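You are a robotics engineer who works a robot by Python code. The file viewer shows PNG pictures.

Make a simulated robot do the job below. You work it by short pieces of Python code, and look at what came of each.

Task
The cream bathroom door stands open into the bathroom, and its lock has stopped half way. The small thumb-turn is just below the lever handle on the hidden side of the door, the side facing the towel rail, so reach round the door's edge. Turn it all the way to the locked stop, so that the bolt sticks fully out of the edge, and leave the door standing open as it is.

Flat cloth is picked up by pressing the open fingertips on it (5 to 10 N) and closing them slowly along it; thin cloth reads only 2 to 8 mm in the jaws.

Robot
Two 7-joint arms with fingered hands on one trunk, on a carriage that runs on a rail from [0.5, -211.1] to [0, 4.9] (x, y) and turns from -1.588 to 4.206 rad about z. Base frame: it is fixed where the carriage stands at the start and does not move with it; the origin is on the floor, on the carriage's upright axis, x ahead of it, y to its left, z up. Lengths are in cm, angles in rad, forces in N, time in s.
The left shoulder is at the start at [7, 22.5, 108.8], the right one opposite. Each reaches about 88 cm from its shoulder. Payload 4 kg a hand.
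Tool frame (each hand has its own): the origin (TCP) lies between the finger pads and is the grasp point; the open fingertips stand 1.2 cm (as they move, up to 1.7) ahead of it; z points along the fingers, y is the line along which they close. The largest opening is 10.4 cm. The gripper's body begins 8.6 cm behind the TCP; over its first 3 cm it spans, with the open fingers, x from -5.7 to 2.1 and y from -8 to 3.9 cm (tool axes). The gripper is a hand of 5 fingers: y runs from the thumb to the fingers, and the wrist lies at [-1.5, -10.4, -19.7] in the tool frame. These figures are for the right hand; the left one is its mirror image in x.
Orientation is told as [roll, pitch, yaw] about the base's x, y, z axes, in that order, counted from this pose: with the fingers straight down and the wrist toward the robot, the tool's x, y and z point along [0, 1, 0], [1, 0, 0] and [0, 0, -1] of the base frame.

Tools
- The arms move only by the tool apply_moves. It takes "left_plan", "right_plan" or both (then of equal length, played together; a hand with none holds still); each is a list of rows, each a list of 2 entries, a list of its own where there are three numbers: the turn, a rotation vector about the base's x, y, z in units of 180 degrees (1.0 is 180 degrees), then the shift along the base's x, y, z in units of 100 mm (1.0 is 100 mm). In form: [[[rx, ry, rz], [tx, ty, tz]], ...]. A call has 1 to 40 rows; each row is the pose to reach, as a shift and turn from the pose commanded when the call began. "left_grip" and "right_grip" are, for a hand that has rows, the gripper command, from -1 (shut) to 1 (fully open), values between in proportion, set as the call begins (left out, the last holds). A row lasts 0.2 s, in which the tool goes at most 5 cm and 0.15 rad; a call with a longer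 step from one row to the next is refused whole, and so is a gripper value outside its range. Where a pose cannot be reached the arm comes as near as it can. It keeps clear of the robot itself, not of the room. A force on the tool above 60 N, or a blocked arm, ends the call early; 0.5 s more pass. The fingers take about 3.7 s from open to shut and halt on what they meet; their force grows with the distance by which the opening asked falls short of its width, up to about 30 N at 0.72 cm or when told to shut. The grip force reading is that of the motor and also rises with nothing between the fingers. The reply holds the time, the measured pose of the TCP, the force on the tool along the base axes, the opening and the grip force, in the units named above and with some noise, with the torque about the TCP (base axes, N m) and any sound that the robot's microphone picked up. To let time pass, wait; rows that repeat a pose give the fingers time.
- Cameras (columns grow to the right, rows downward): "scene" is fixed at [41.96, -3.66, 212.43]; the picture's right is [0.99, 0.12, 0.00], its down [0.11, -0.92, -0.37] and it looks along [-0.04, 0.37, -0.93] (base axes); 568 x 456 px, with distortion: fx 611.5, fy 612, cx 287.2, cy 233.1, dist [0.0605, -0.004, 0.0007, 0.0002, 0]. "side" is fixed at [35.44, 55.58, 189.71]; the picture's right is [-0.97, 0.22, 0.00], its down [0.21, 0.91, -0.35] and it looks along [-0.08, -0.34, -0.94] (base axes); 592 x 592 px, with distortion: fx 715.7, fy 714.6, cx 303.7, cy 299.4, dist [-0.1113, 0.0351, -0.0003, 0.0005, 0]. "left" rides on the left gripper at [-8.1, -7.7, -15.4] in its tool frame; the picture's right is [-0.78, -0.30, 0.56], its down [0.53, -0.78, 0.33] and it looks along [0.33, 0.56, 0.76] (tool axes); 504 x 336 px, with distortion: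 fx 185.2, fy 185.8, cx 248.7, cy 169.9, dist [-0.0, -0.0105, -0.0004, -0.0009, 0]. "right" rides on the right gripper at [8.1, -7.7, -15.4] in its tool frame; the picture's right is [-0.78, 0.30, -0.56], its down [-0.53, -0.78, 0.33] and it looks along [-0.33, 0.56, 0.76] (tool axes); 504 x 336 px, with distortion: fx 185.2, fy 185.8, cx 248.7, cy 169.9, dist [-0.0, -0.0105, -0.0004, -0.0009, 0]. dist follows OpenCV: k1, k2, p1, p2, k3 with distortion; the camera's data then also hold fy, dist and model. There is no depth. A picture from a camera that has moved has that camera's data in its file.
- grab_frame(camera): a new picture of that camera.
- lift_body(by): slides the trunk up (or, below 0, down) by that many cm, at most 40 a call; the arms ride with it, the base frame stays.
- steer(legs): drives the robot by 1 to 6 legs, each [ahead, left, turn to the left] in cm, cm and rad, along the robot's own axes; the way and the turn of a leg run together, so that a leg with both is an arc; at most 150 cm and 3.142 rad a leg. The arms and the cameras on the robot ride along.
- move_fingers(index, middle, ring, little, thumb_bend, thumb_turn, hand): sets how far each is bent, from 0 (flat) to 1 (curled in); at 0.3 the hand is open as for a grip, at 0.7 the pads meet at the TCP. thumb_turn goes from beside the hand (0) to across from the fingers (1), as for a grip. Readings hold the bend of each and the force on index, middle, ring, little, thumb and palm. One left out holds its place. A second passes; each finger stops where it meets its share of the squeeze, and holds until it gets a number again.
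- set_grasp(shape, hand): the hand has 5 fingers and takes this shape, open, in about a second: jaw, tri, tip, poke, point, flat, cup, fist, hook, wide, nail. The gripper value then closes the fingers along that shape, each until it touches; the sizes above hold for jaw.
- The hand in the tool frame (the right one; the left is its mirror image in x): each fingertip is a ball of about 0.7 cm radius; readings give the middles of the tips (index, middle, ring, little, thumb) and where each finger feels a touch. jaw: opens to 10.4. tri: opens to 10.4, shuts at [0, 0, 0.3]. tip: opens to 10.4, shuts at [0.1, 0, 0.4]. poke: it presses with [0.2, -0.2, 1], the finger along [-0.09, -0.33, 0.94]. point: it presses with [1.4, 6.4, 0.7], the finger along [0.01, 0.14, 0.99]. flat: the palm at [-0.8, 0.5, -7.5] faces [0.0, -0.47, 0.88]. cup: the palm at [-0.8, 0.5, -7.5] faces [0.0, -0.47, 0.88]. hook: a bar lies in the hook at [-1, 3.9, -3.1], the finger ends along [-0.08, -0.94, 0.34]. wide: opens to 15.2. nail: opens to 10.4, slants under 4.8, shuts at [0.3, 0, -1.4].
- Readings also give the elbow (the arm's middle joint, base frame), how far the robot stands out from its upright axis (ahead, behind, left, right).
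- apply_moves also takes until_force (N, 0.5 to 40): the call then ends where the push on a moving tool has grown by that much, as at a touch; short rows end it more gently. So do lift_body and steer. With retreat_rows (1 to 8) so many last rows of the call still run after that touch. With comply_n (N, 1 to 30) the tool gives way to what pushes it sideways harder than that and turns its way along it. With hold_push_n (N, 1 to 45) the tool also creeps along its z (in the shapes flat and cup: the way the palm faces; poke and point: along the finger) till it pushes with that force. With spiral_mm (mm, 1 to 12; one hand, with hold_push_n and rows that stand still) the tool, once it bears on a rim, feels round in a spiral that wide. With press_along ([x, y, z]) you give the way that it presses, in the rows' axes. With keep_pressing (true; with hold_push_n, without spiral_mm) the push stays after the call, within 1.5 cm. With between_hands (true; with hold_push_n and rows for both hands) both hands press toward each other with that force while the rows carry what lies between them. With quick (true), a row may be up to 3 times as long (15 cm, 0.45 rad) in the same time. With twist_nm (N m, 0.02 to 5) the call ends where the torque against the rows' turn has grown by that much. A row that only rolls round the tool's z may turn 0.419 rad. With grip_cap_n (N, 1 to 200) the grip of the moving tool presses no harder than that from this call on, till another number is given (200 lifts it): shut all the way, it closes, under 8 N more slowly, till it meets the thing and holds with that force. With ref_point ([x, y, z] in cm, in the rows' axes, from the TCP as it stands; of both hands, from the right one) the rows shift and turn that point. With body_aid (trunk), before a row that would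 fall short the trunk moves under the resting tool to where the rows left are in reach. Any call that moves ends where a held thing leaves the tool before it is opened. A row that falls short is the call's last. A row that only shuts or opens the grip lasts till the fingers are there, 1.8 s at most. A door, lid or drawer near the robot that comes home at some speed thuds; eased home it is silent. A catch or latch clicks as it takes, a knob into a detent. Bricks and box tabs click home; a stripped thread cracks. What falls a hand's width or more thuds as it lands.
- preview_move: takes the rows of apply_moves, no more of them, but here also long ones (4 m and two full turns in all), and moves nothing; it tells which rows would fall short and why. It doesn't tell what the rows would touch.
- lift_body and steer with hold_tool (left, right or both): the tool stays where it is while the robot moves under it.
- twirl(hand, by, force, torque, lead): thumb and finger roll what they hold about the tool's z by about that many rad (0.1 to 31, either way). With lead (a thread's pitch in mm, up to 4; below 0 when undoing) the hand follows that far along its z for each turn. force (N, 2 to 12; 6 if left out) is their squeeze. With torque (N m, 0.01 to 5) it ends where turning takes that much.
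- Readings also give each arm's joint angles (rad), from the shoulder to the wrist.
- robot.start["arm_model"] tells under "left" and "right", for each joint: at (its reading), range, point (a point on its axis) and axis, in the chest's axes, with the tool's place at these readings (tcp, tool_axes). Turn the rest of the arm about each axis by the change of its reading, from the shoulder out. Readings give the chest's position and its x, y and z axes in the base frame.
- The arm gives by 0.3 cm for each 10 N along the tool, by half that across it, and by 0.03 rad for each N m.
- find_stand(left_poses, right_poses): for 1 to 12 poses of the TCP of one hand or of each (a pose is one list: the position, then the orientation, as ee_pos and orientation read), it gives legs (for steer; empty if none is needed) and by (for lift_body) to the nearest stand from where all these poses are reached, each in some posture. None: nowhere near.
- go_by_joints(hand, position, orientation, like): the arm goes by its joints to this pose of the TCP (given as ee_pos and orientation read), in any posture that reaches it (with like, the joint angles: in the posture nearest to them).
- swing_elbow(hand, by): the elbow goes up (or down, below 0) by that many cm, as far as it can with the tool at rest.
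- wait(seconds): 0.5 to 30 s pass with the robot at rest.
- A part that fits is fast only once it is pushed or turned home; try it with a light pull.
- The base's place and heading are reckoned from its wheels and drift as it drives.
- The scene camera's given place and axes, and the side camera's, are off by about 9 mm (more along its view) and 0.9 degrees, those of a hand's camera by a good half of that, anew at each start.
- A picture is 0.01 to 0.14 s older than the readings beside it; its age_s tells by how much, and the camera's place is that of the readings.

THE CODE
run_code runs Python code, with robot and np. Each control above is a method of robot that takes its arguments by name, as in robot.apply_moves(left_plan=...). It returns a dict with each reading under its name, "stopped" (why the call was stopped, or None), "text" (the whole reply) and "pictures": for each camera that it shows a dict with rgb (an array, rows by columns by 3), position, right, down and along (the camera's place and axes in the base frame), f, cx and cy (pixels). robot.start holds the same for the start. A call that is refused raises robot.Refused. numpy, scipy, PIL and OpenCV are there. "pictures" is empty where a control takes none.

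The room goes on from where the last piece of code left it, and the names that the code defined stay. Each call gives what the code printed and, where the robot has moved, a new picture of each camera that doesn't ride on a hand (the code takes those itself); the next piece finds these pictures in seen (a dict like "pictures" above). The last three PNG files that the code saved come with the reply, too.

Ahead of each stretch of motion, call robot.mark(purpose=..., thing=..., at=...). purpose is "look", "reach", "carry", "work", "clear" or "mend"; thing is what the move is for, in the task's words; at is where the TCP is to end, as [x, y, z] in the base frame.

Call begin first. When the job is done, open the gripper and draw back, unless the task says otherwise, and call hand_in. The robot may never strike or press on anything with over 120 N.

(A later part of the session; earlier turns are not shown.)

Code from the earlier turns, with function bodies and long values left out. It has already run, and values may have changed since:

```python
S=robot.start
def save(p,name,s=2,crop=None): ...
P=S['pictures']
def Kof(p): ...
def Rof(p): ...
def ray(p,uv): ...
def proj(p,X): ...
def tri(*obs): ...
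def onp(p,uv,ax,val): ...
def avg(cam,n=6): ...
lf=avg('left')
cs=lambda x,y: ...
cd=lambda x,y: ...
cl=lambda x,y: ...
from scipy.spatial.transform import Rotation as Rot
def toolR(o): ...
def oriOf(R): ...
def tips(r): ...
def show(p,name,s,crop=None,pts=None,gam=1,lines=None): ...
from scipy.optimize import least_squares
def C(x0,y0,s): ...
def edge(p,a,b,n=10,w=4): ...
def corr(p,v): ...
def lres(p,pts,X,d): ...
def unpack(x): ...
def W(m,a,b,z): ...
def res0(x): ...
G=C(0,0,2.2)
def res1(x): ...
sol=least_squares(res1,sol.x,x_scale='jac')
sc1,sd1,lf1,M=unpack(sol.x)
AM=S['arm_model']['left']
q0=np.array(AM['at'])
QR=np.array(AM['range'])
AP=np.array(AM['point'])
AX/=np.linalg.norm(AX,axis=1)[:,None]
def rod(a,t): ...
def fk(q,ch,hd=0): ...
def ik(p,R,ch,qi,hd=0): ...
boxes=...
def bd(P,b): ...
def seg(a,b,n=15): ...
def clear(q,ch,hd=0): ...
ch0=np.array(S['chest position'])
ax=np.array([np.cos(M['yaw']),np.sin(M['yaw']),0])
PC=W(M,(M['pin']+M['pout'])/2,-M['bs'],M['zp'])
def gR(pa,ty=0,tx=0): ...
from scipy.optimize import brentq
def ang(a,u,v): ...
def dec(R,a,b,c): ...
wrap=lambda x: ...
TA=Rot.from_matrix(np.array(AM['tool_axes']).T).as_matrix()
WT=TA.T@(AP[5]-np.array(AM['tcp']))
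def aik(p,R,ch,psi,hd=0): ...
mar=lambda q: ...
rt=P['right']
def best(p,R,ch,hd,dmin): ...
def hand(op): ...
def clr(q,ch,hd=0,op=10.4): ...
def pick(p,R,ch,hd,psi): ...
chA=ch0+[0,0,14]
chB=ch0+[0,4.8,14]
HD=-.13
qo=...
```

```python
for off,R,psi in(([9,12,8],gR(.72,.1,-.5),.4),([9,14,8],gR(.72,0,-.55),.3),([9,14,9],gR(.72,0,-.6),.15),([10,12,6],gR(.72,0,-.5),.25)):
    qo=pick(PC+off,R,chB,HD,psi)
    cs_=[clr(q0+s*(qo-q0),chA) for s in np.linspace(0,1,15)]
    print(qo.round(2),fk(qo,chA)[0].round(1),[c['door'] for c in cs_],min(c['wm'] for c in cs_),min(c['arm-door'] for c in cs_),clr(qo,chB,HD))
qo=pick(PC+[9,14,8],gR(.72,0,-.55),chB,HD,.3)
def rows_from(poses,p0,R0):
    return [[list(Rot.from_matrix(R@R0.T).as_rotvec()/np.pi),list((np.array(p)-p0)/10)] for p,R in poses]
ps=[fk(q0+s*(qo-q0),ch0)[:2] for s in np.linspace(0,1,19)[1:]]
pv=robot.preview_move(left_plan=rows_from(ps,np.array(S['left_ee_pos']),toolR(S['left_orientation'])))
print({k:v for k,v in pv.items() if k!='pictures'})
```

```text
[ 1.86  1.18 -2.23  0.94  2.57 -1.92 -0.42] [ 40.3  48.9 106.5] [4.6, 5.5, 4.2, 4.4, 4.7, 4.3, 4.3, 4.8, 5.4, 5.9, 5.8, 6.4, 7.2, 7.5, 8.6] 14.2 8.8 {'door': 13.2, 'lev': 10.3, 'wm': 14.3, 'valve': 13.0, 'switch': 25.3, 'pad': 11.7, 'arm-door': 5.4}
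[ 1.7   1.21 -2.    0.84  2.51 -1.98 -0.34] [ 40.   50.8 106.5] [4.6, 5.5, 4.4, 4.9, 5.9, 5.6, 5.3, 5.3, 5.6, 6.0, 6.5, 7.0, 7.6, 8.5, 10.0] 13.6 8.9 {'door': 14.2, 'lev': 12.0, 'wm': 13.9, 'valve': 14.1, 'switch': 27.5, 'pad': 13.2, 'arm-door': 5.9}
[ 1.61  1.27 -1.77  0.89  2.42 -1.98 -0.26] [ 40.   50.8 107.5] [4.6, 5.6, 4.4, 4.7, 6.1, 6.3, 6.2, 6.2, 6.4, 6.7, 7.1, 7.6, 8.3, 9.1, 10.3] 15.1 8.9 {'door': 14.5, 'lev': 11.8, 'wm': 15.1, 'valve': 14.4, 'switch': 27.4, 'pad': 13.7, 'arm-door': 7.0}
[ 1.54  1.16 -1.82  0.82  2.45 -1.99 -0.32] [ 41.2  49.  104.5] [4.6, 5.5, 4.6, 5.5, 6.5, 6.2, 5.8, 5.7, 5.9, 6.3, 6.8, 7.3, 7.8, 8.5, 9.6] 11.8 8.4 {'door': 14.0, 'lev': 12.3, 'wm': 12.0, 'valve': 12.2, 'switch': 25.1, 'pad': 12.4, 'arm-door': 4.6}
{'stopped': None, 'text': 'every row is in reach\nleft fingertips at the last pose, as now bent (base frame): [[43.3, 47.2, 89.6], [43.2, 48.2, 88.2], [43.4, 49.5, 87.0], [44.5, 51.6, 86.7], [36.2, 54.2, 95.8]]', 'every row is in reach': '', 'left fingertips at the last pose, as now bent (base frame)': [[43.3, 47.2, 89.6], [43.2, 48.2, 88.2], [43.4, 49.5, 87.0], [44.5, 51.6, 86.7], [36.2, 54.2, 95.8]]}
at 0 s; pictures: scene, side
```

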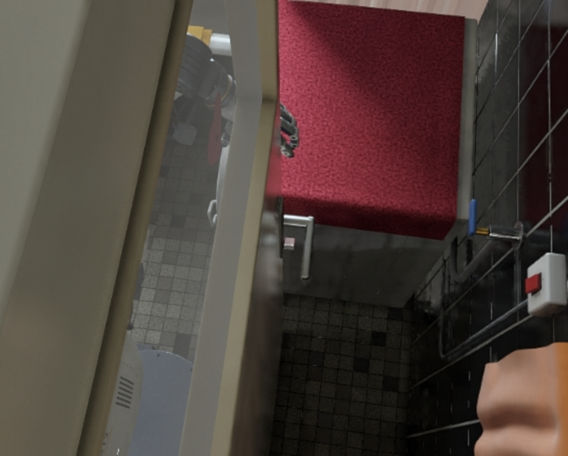

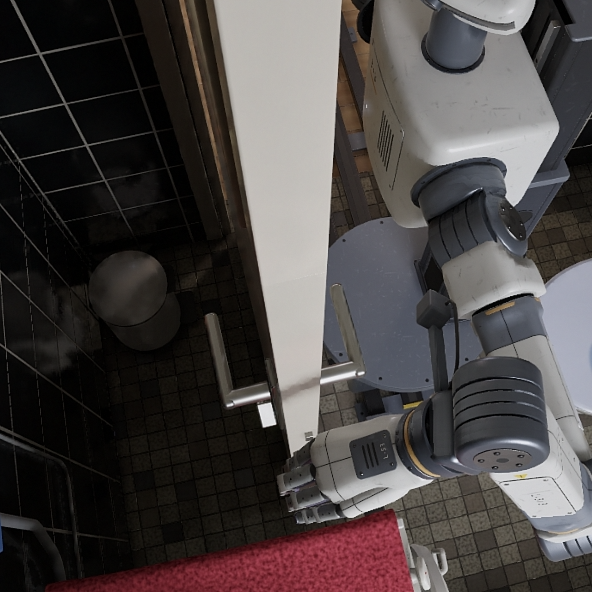

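```python
def brief(r):
    for k in('stopped','time','left_ee_pos','left_orientation','left_ft_force','left_ft_torque','left_opening','left_finger_force','left_finger forces','left_fingertips','left_joint angles','left_elbow','right_ee_pos','right_ft_force','robot x, y, heading','chest position'):
        print(k,r.get(k))
    for k in r:
        if k not in S and k!='pictures':print('*',k,r[k])
robot.mark(purpose='reach',thing='thumb-turn on the hidden side of the door',at=[30.1,46.6,130.8])
r1=robot.lift_body(by=14);brief(r1)
sc_1,sd_1,lf_1=avg('scene'),avg('side'),avg('left')
save(lf_1,'a.png',2);save(robot.grab_frame(camera='right')['pictures']['right'],'b.png',2)
```

```text
stopped None
time 2.3
left_ee_pos [30.14, 46.63, 130.7]
left_orientation [0.0, 0.0, -0.001]
left_ft_force [0.3, 0.1, 0.4]
left_ft_torque [-0.03, 0.02, -0.03]
left_opening 10.35
left_finger_force 0.0
left_finger forces [0.0, 0.1, 0.1, 0.0, 0.0, 0.0]
left_fingertips [[-0.59, 5.77, 0.25], [1.15, 5.96, 0.32], [2.78, 5.97, -0.03], [4.31, 5.63, -1.87], [-0.07, -5.87, 0.21]]
left_joint angles [-0.801, 1.491, 1.92, 1.97, 1.758, -2.009, 0.36]
left_elbow [5.85, 56.57, 122.6]
right_ee_pos [48.27, -64.88, 130.34]
right_ft_force [-0.6, -0.3, 0.2]
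robot x, y, heading [0.43, 0.02, 0.006]
chest position [0.01, -0.06, 122.77]
at 2 s; pictures: scene, side, a.png, b.png
```

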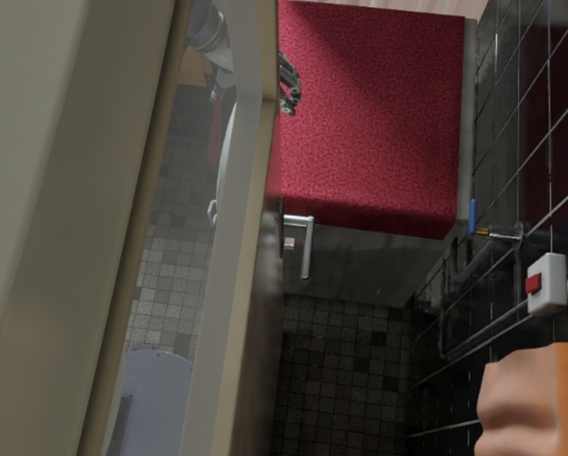

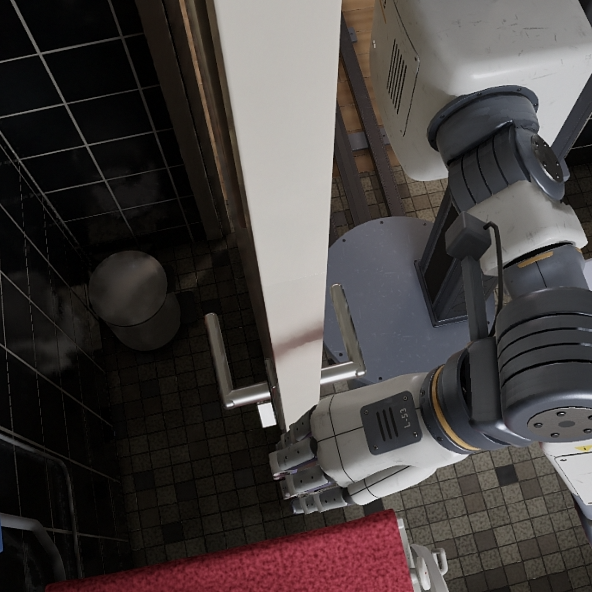

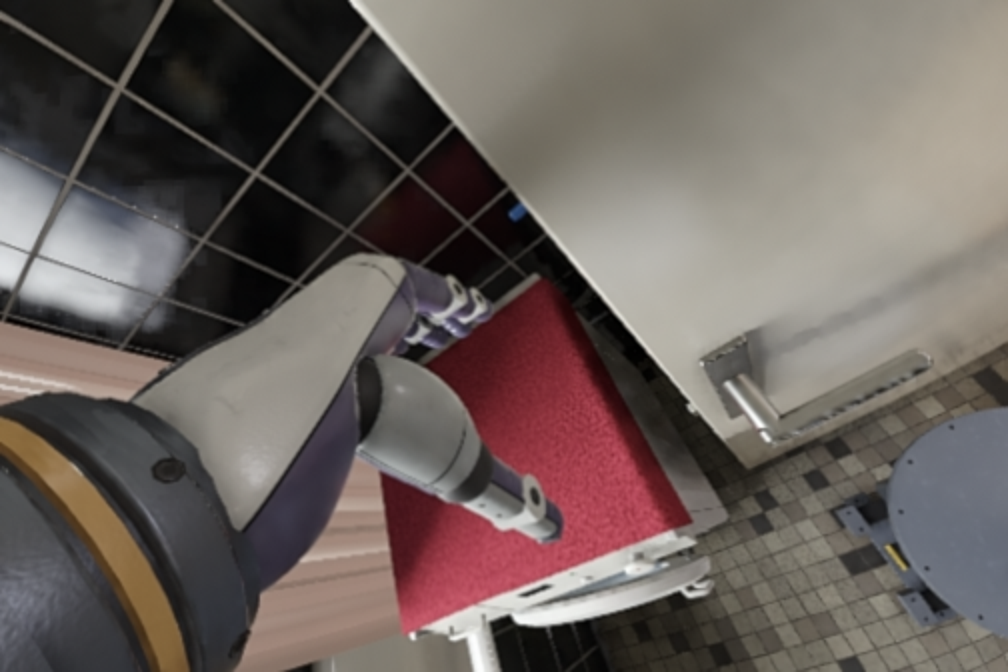

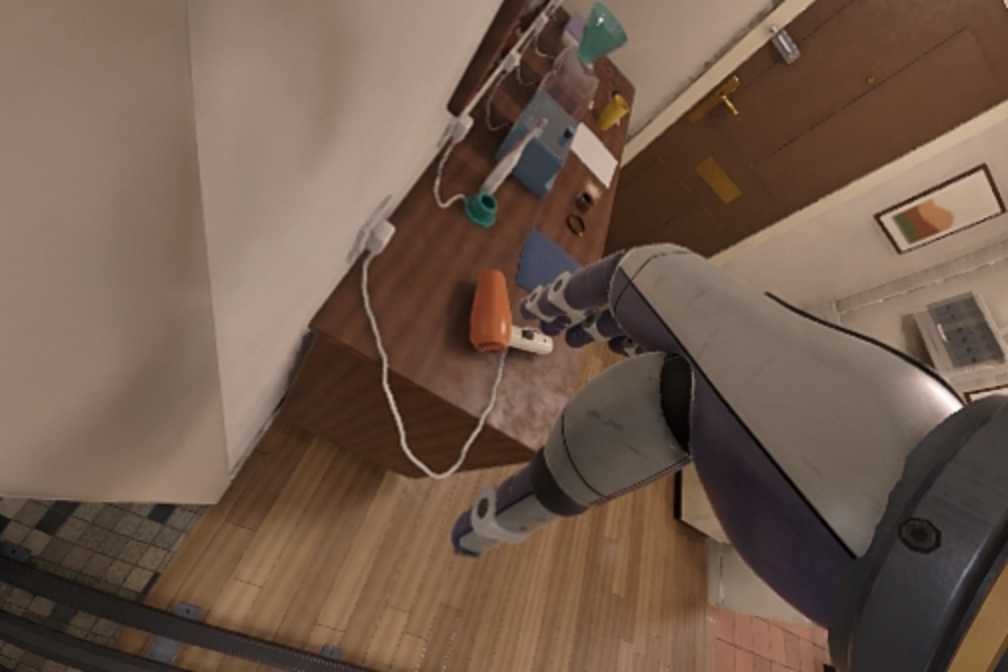

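```python
qo=pick(PC+[9,13,9],gR(.72,0,-.62),chB,HD,.15)
cs_=[clr(q0+s*(qo-q0),chA) for s in np.linspace(0,1,25)]
print(qo.round(2),min(c['door'] for c in cs_))
assert min(c['door'] for c in cs_)>3.8 and mar(qo)>.03
p,R,_=fk(qo,chA)
robot.mark(purpose='reach',thing='thumb-turn on the hidden side of the door',at=[float(x) for x in p])
r2=robot.go_by_joints(hand='left',position=p.tolist(),orientation=oriOf(R).tolist(),like=qo.tolist());brief(r2)
sc_2,sd_2,lf_2=avg('scene'),avg('side'),avg('left')
save(lf_2,'a.png',2.5)
```

```text
[ 1.64  1.29 -1.8   0.96  2.44 -1.93 -0.23] 4.0
stopped None
time 8.7
left_ee_pos [40.16, 49.87, 107.42]
left_orientation [-1.095, 0.566, -0.658]
left_ft_force [0.2, 0.1, 0.6]
left_ft_torque [0.0, -0.01, 0.01]
left_opening 10.35
left_finger_force 0.1
left_finger forces [0.0, 0.0, 0.0, 0.1, 0.0, 0.0]
left_fingertips [[-0.59, 5.77, 0.25], [1.15, 5.96, 0.32], [2.78, 5.97, -0.03], [4.31, 5.63, -1.87], [-0.07, -5.87, 0.21]]
left_joint angles [1.562, 1.295, -1.679, 0.96, 2.405, -1.944, -0.215]
left_elbow [18.15, 54.61, 122.5]
right_ee_pos [48.26, -64.88, 130.37]
right_ft_force [0.2, -0.6, 0.3]
robot x, y, heading [0.43, 0.02, 0.006]
chest position [-0.0, -0.05, 122.77]
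at 9 s; pictures: scene, side, a.png
```

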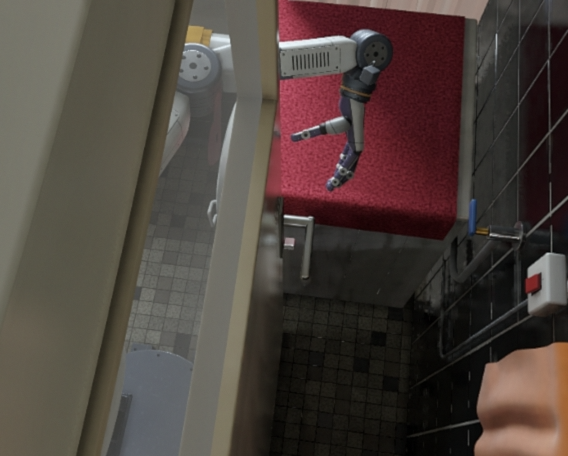

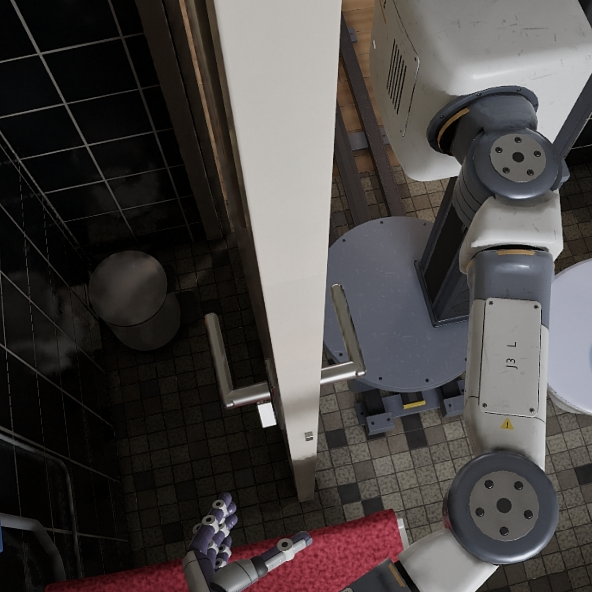

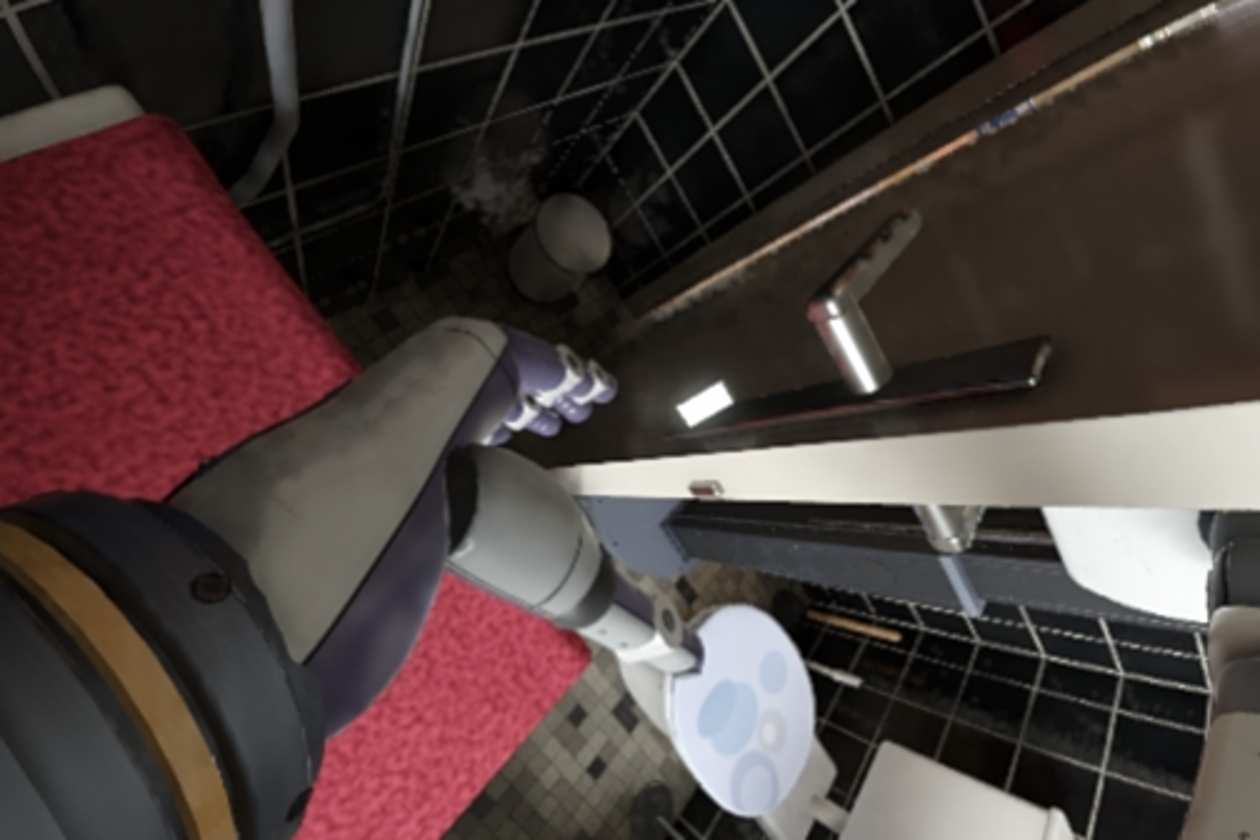

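```python
def hcorr(p,v):
    Q=Rof(p).T@Rof(lf);return corr(p,np.r_[Q@v[:3],Q@v[3:]])
def padpts(m,pa=None):
    pa=m['pa'] if pa is None else pa
    s,c=np.sin(pa),np.cos(pa);pd=lambda xx,u,v:W(m,xx,-m['bs']-u*s+v*c,m['zp']+u*c+v*s)
    return np.array([pd(m['pout'],m['pl'],.4),pd(m['pout'],-m['pl'],.4),pd(m['pin'],-m['pl'],.4),pd(m['pin'],m['pl'],.4),pd(m['pout'],m['pl'],-.4),pd(m['pout'],-m['pl'],-.4)])
T2=tips(r2)
show(hcorr(lf_2,sol.x[12:18]),'a.png',8,(255,70,430,230),padpts(M),.6)
show(corr(sc_2,sol.x[:6]),'b.png',10,(280,100,380,210),T2,.7)
show(corr(sd_2,sol.x[6:12]),'c.png',7,(175,415,335,592),T2,.7)
```

```text
at 9 s; pictures: a.png, b.png, c.png
```

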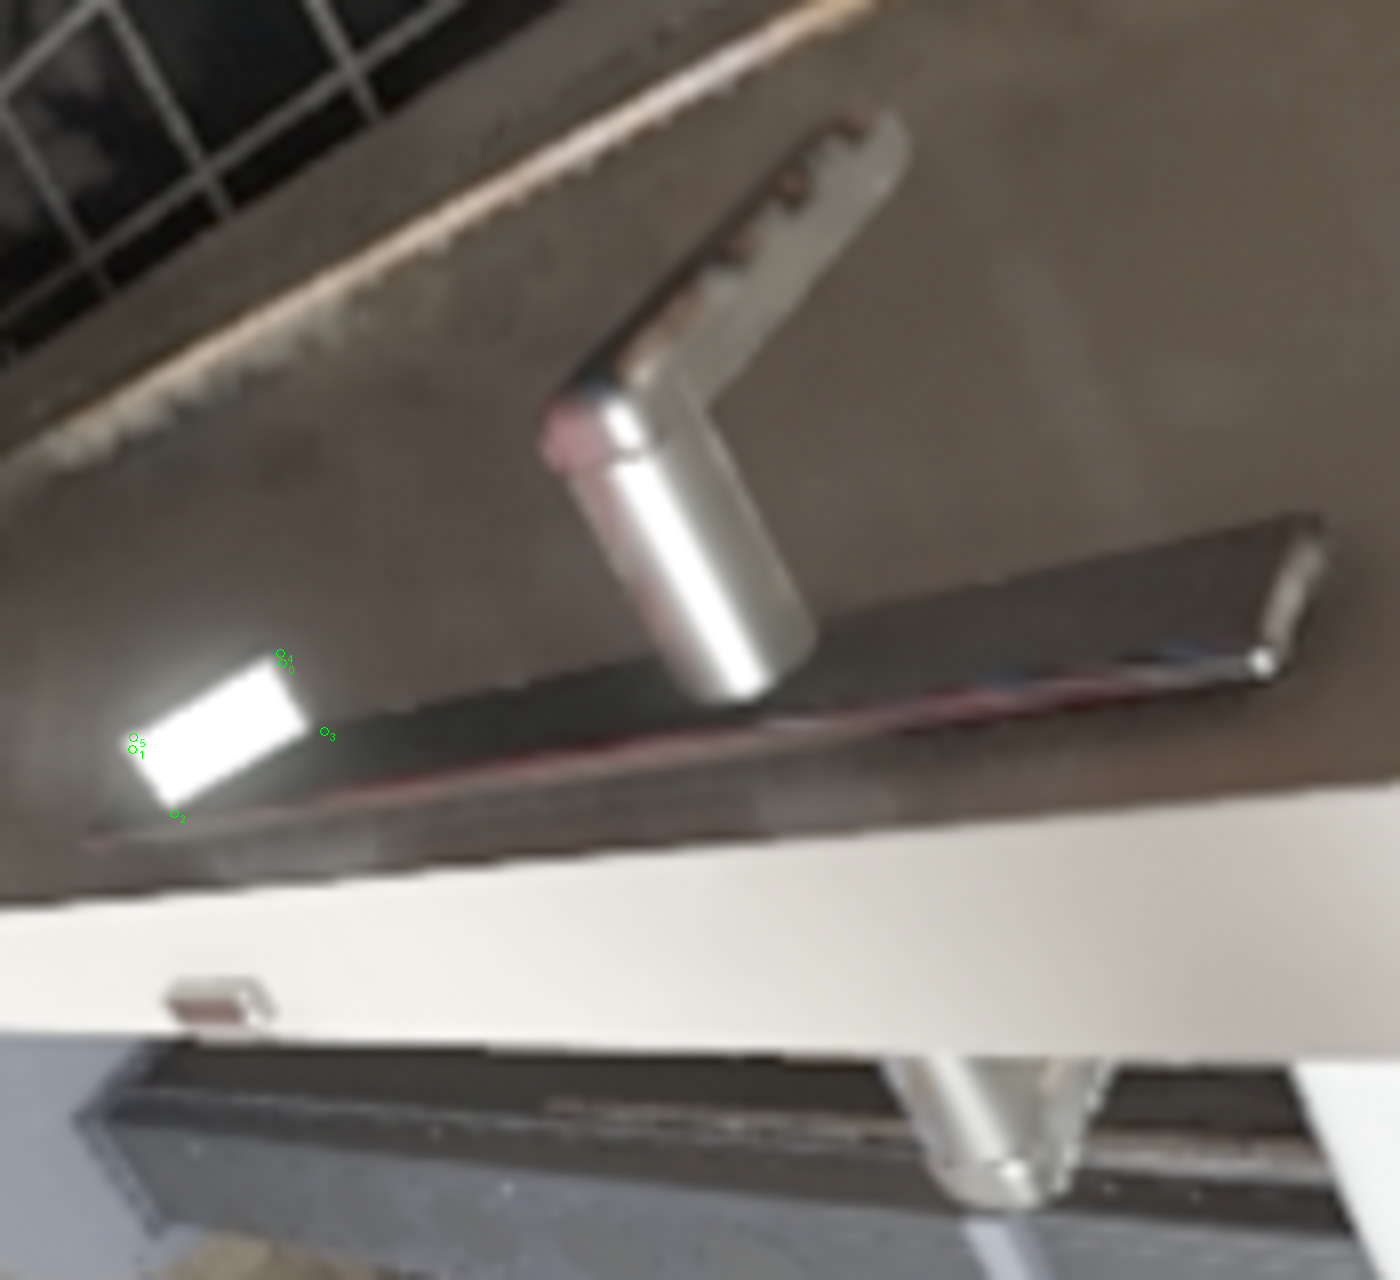

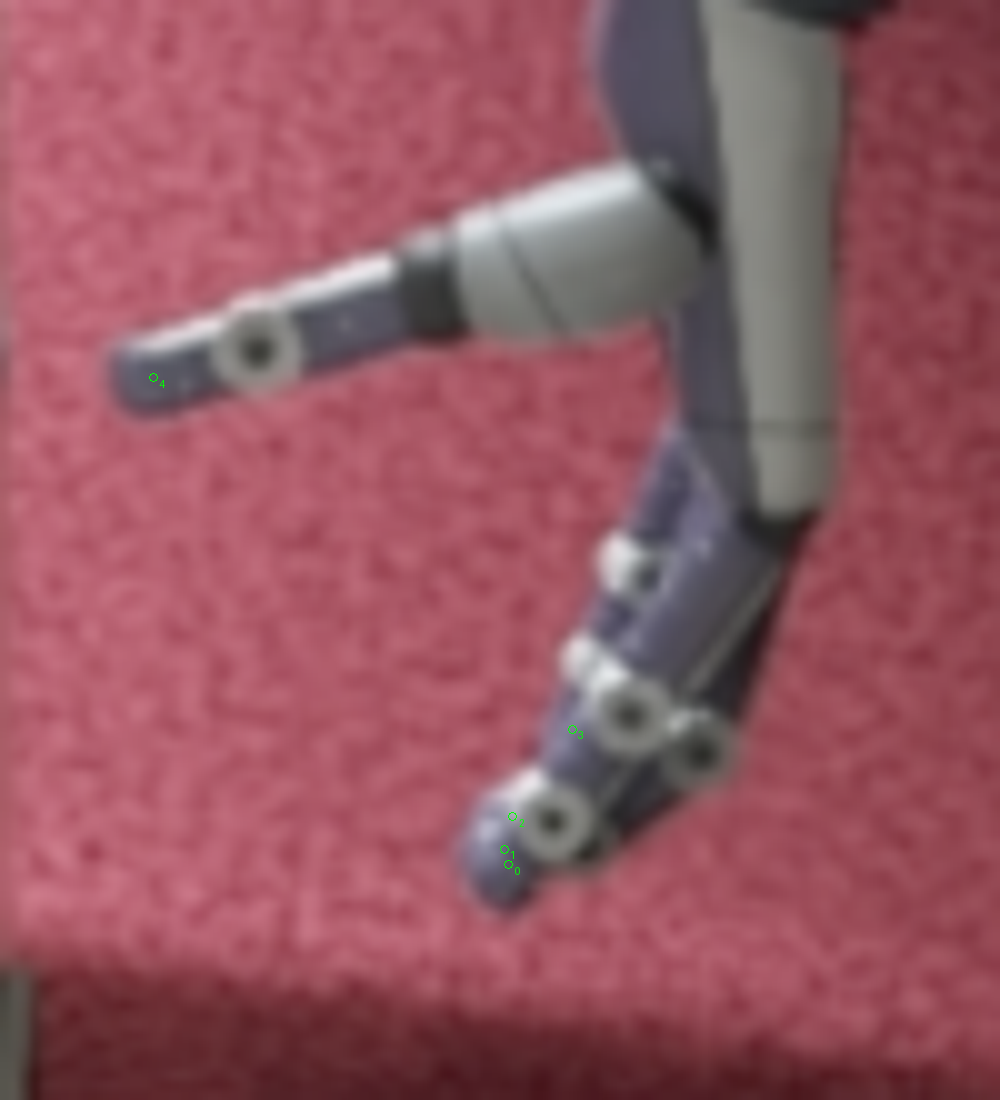

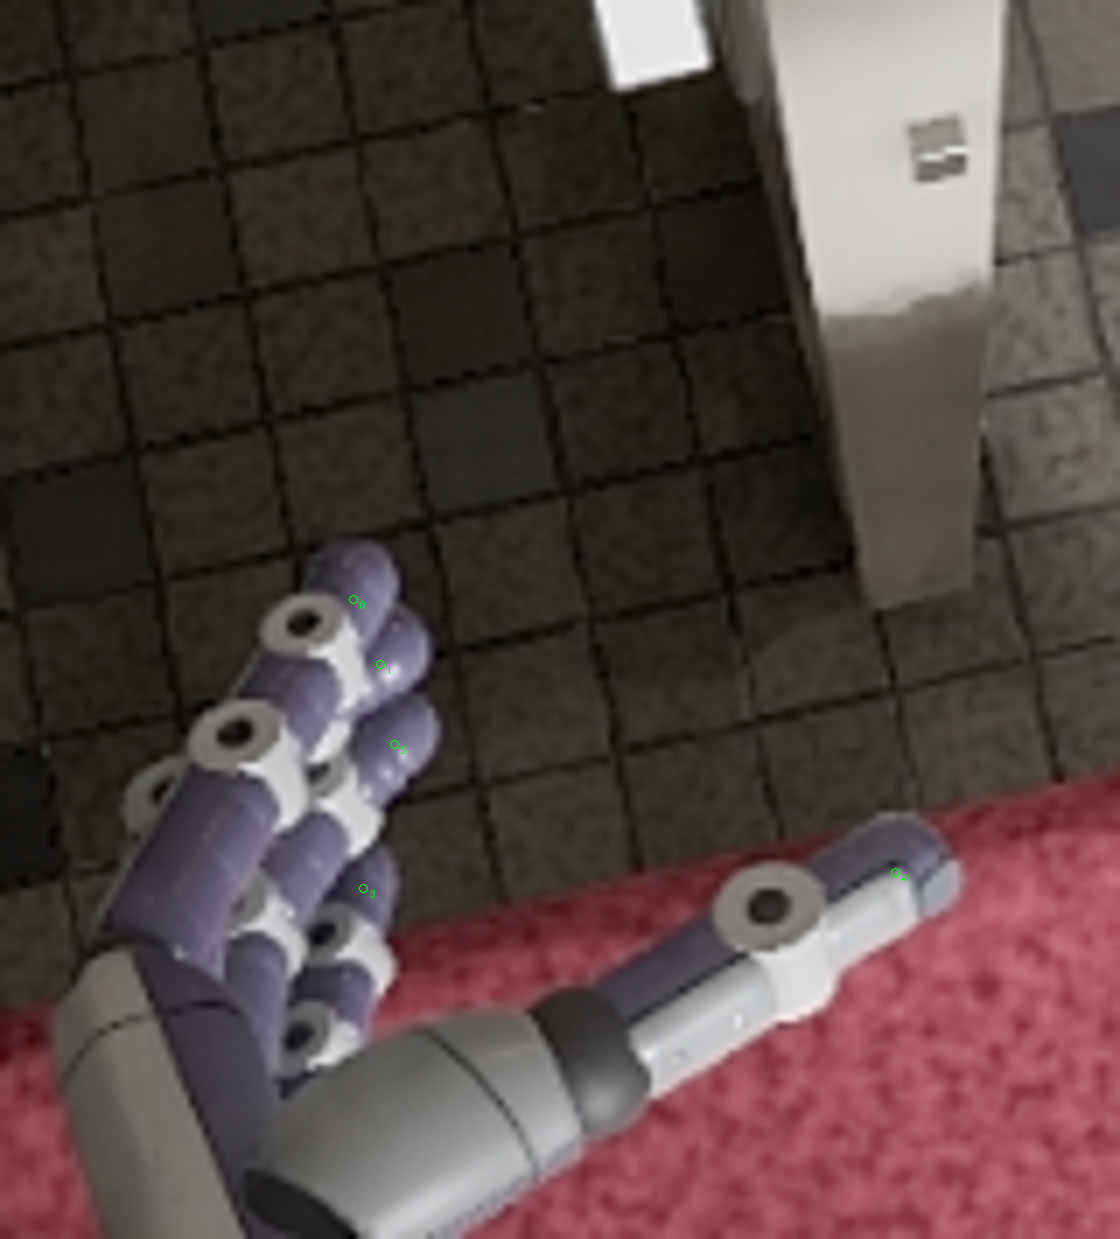

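```python
H2=C(255,70,8);A2=C(280,100,10);B2=C(175,415,7)
e2h=edge(lf_2,H2(20,908),H2(1380,785));e2n=edge(lf_2,H2(300,1042),H2(860,1055),6)
def res2(x):
    a,b,l,m=unpack(x);r=list(res1(x));w=lambda *k:W(m,*k);l2=hcorr(lf_2,x[12:18]);h=m['th']/2;bs=-m['bs'];z=np.array([0,0,1.])
    def pt(p,X,uv,s): r.extend((proj(p,X)[0]-uv)/s)
    pt(a,T2[0],A2(507,869),.6);pt(a,T2[4],A2(152,373),.6)
    for i,uv in((0,(353,585)),(1,(385,650)),(2,(396,733)),(4,(905,866))):pt(b,T2[i],B2(*uv),.8)
    for X,uv in zip(padpts(m),((271,657),(124,743),(169,805),(309,723))):pt(l2,X,H2(*uv),.5)
    r+=lres(l2,e2h,w(h,0,0),z)+lres(l2,e2n,w(-h,0,0),z)
    pt(l2,w(h+m['pt'],bs+m['pw'],m['ztop']),H2(1262,660),1);pt(l2,w(h+m['pt'],bs-m['pw'],m['ztop']),H2(1308,510),1)
    pt(l2,w(m['lo'],bs-m['ll'],m['zl']),H2(862,145),1.5);pt(l2,w(m['lo'],bs,m['zl']),H2(622,410),1.5)
    pt(b,w(h,0,1),B2(872,610),1);pt(b,w(-h,0,1),B2(972,587),1)
    return np.array(r)
sol=least_squares(res2,sol.x,x_scale='jac'); sc1,sd1,lf1,M=unpack(sol.x)
print(sol.cost,sol.x[:18].round(3),{k:round(float(v),3) for k,v in M.items()})
PC=W(M,(M['pin']+M['pout'])/2,-M['bs'],M['zp']);print(PC)
print('toilet',[onp(sd1,uv,2,44) for uv in((548,283),(592,260),(547,340),(549,390))])
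print('disc',[onp(sd1,uv,2,15) for uv in((400,217),(410,390),(437,326),(415,262))])
print('mast',[onp(sd1,uv,1,7) for uv in((592,122),(565,175))])
show(sd_2,'a.png',4,(380,80,592,450),gam=.7)
```

```text
27.046018204776175 [ 0.372 -0.822 -0.385 -0.018 -0.004  0.016  0.523 -0.061 -0.302 -0.008
 -0.006  0.012 -0.154  0.158 -0.213  0.011  0.003  0.001] {'xc': 33.447, 'ye': 39.827, 'yaw': 0.028, 'th': 3.905, 'bs': 3.857, 'zl': 110.302, 'lo': 7.589, 'll': 10.344, 'zp': 98.285, 'pa': 0.739, 'pl': 1.856, 'pin': 2.952, 'pout': 4.756, 'pw': 1.628, 'pt': 0.552, 'ztop': 116.974, 'zbot': 93.497, 'd6': 3.661, 'dc': 1.589, 'zb': 99.858, 'bo': 0.624}
[37.40726765 36.07845108 98.28544325]
toilet [array([-28.12,   9.62,  44.  ]), array([-39.88,   6.47,  44.  ]), array([-23.56,  22.14,  44.  ]), array([-20.42,  32.7 ,  44.  ])]
disc [array([ -7.39, -26.77,  15.  ]), array([ 2.61, 20.4 , 15.  ]), array([-8.59,  5.63, 15.  ]), array([ -7.81, -12.95,  15.  ])]
mast [array([-15.64,   7.  , 105.4 ]), array([-16.78,   7.  ,  90.26])]
at 9 s; pictures: a.png
```

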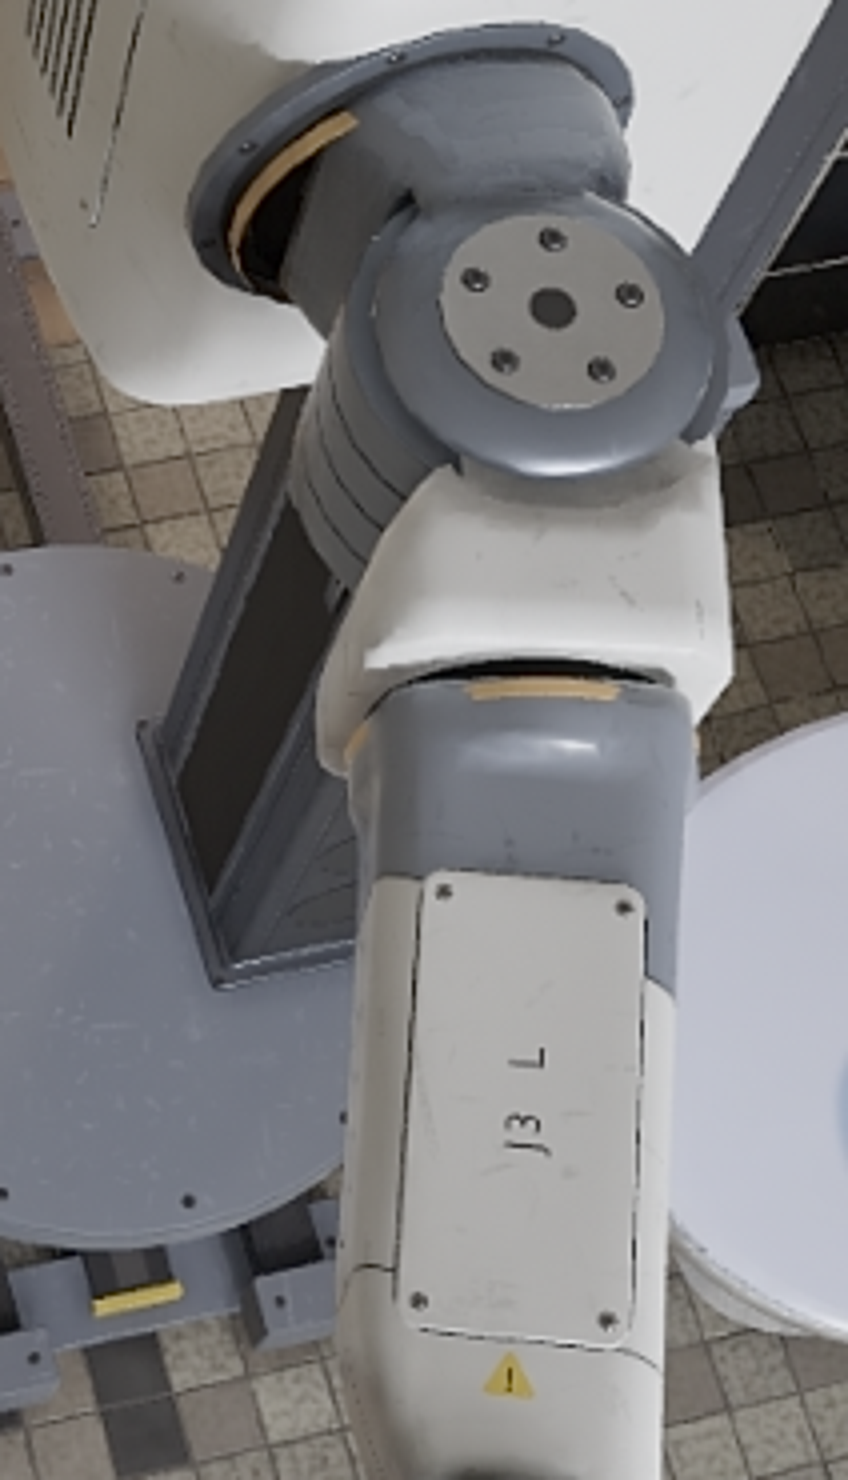

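```python
l2=hcorr(lf_2,sol.x[12:18])
for z in(42,47):
    print([onp(l2,cl(*uv),2,z)[:2].tolist() for uv in((672,700),(685,660),(700,630),(720,608),(745,603),(775,620),(800,660))])
    print([onp(sd1,uv,2,z)[:2].tolist() for uv in((554,276),(592,258),(548,385),(592,412))])
print('mast foot',[onp(l2,H2(*uv),2,20) for uv in((75,1115),(155,1230))])
print([onp(sd1,uv,2,20) for uv in((400,217),(410,390),(434,326),(415,261))])
```

```text
[[-25.27, 37.19], [-22.02, 29.94], [-20.56, 23.23], [-21.4, 16.22], [-26.29, 10.11], [-36.61, 5.75], [-50.32, 6.02]]
[[-30.92, 7.67], [-41.11, 5.33], [-21.34, 31.3], [-28.72, 39.0]]
[[-20.85, 38.42], [-17.79, 31.61], [-16.43, 25.31], [-17.21, 18.73], [-21.8, 12.99], [-31.48, 8.9], [-44.35, 9.16]]
[[-28.65, 9.29], [-38.49, 7.03], [-19.39, 32.12], [-26.52, 39.56]]
mast foot [array([-7.97,  5.44, 20.  ]), array([-21.03,   5.36,  20.  ])]
[array([ -6.15, -24.41,  20.  ]), array([ 3.57, 21.41, 20.  ]), array([-6.58,  6.89, 20.  ]), array([ -6.63, -11.26,  20.  ])]
at 9 s; pictures: none, as the robot has not moved
```

```python
robot.mark(purpose='reach',thing='thumb-turn on the hidden side of the door',at=[46.3,48.7,107.4])
r3=robot.steer(legs=[[0,0,-0.08],[-0.47,4.48,-0.05]]);brief(r3);print(r3['chest axes'])
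sc_3,sd_3,lf_3=avg('scene'),avg('side'),avg('left')
T3=tips(r3)
show(hcorr(lf_3,sol.x[12:18]),'a.png',8,(255,90,430,250),padpts(M),.6)
show(corr(sc_3,sol.x[:6]),'b.png',10,(310,100,410,210),T3,.7)
show(corr(sd_3,sol.x[6:12]),'c.png',6,(115,400,335,592),T3,.7)
```

```text
stopped None
time 10.8
left_ee_pos [46.25, 48.72, 107.62]
left_orientation [-1.092, 0.566, -0.789]
left_ft_force [0.3, -0.3, 0.2]
left_ft_torque [0.04, -0.03, -0.04]
left_opening 10.35
left_finger_force 0.1
left_finger forces [0.0, 0.0, 0.0, 0.0, 0.1, 0.1]
left_fingertips [[-0.59, 5.77, 0.25], [1.15, 5.96, 0.32], [2.78, 5.97, -0.03], [4.31, 5.63, -1.87], [-0.07, -5.87, 0.21]]
left_joint angles [1.564, 1.295, -1.679, 0.958, 2.405, -1.946, -0.215]
left_elbow [25.04, 56.42, 122.49]
right_ee_pos [39.34, -66.04, 130.43]
right_ft_force [1.4, 0.3, -0.8]
robot x, y, heading [0.19, 4.43, -0.13]
chest position [0.06, 4.36, 122.82]
[[0.9916, -0.1291, -0.0003], [0.1291, 0.9916, 0.0009], [0.0002, -0.0009, 1.0]]
at 11 s; pictures: scene, side, a.png, b.png, c.png
```

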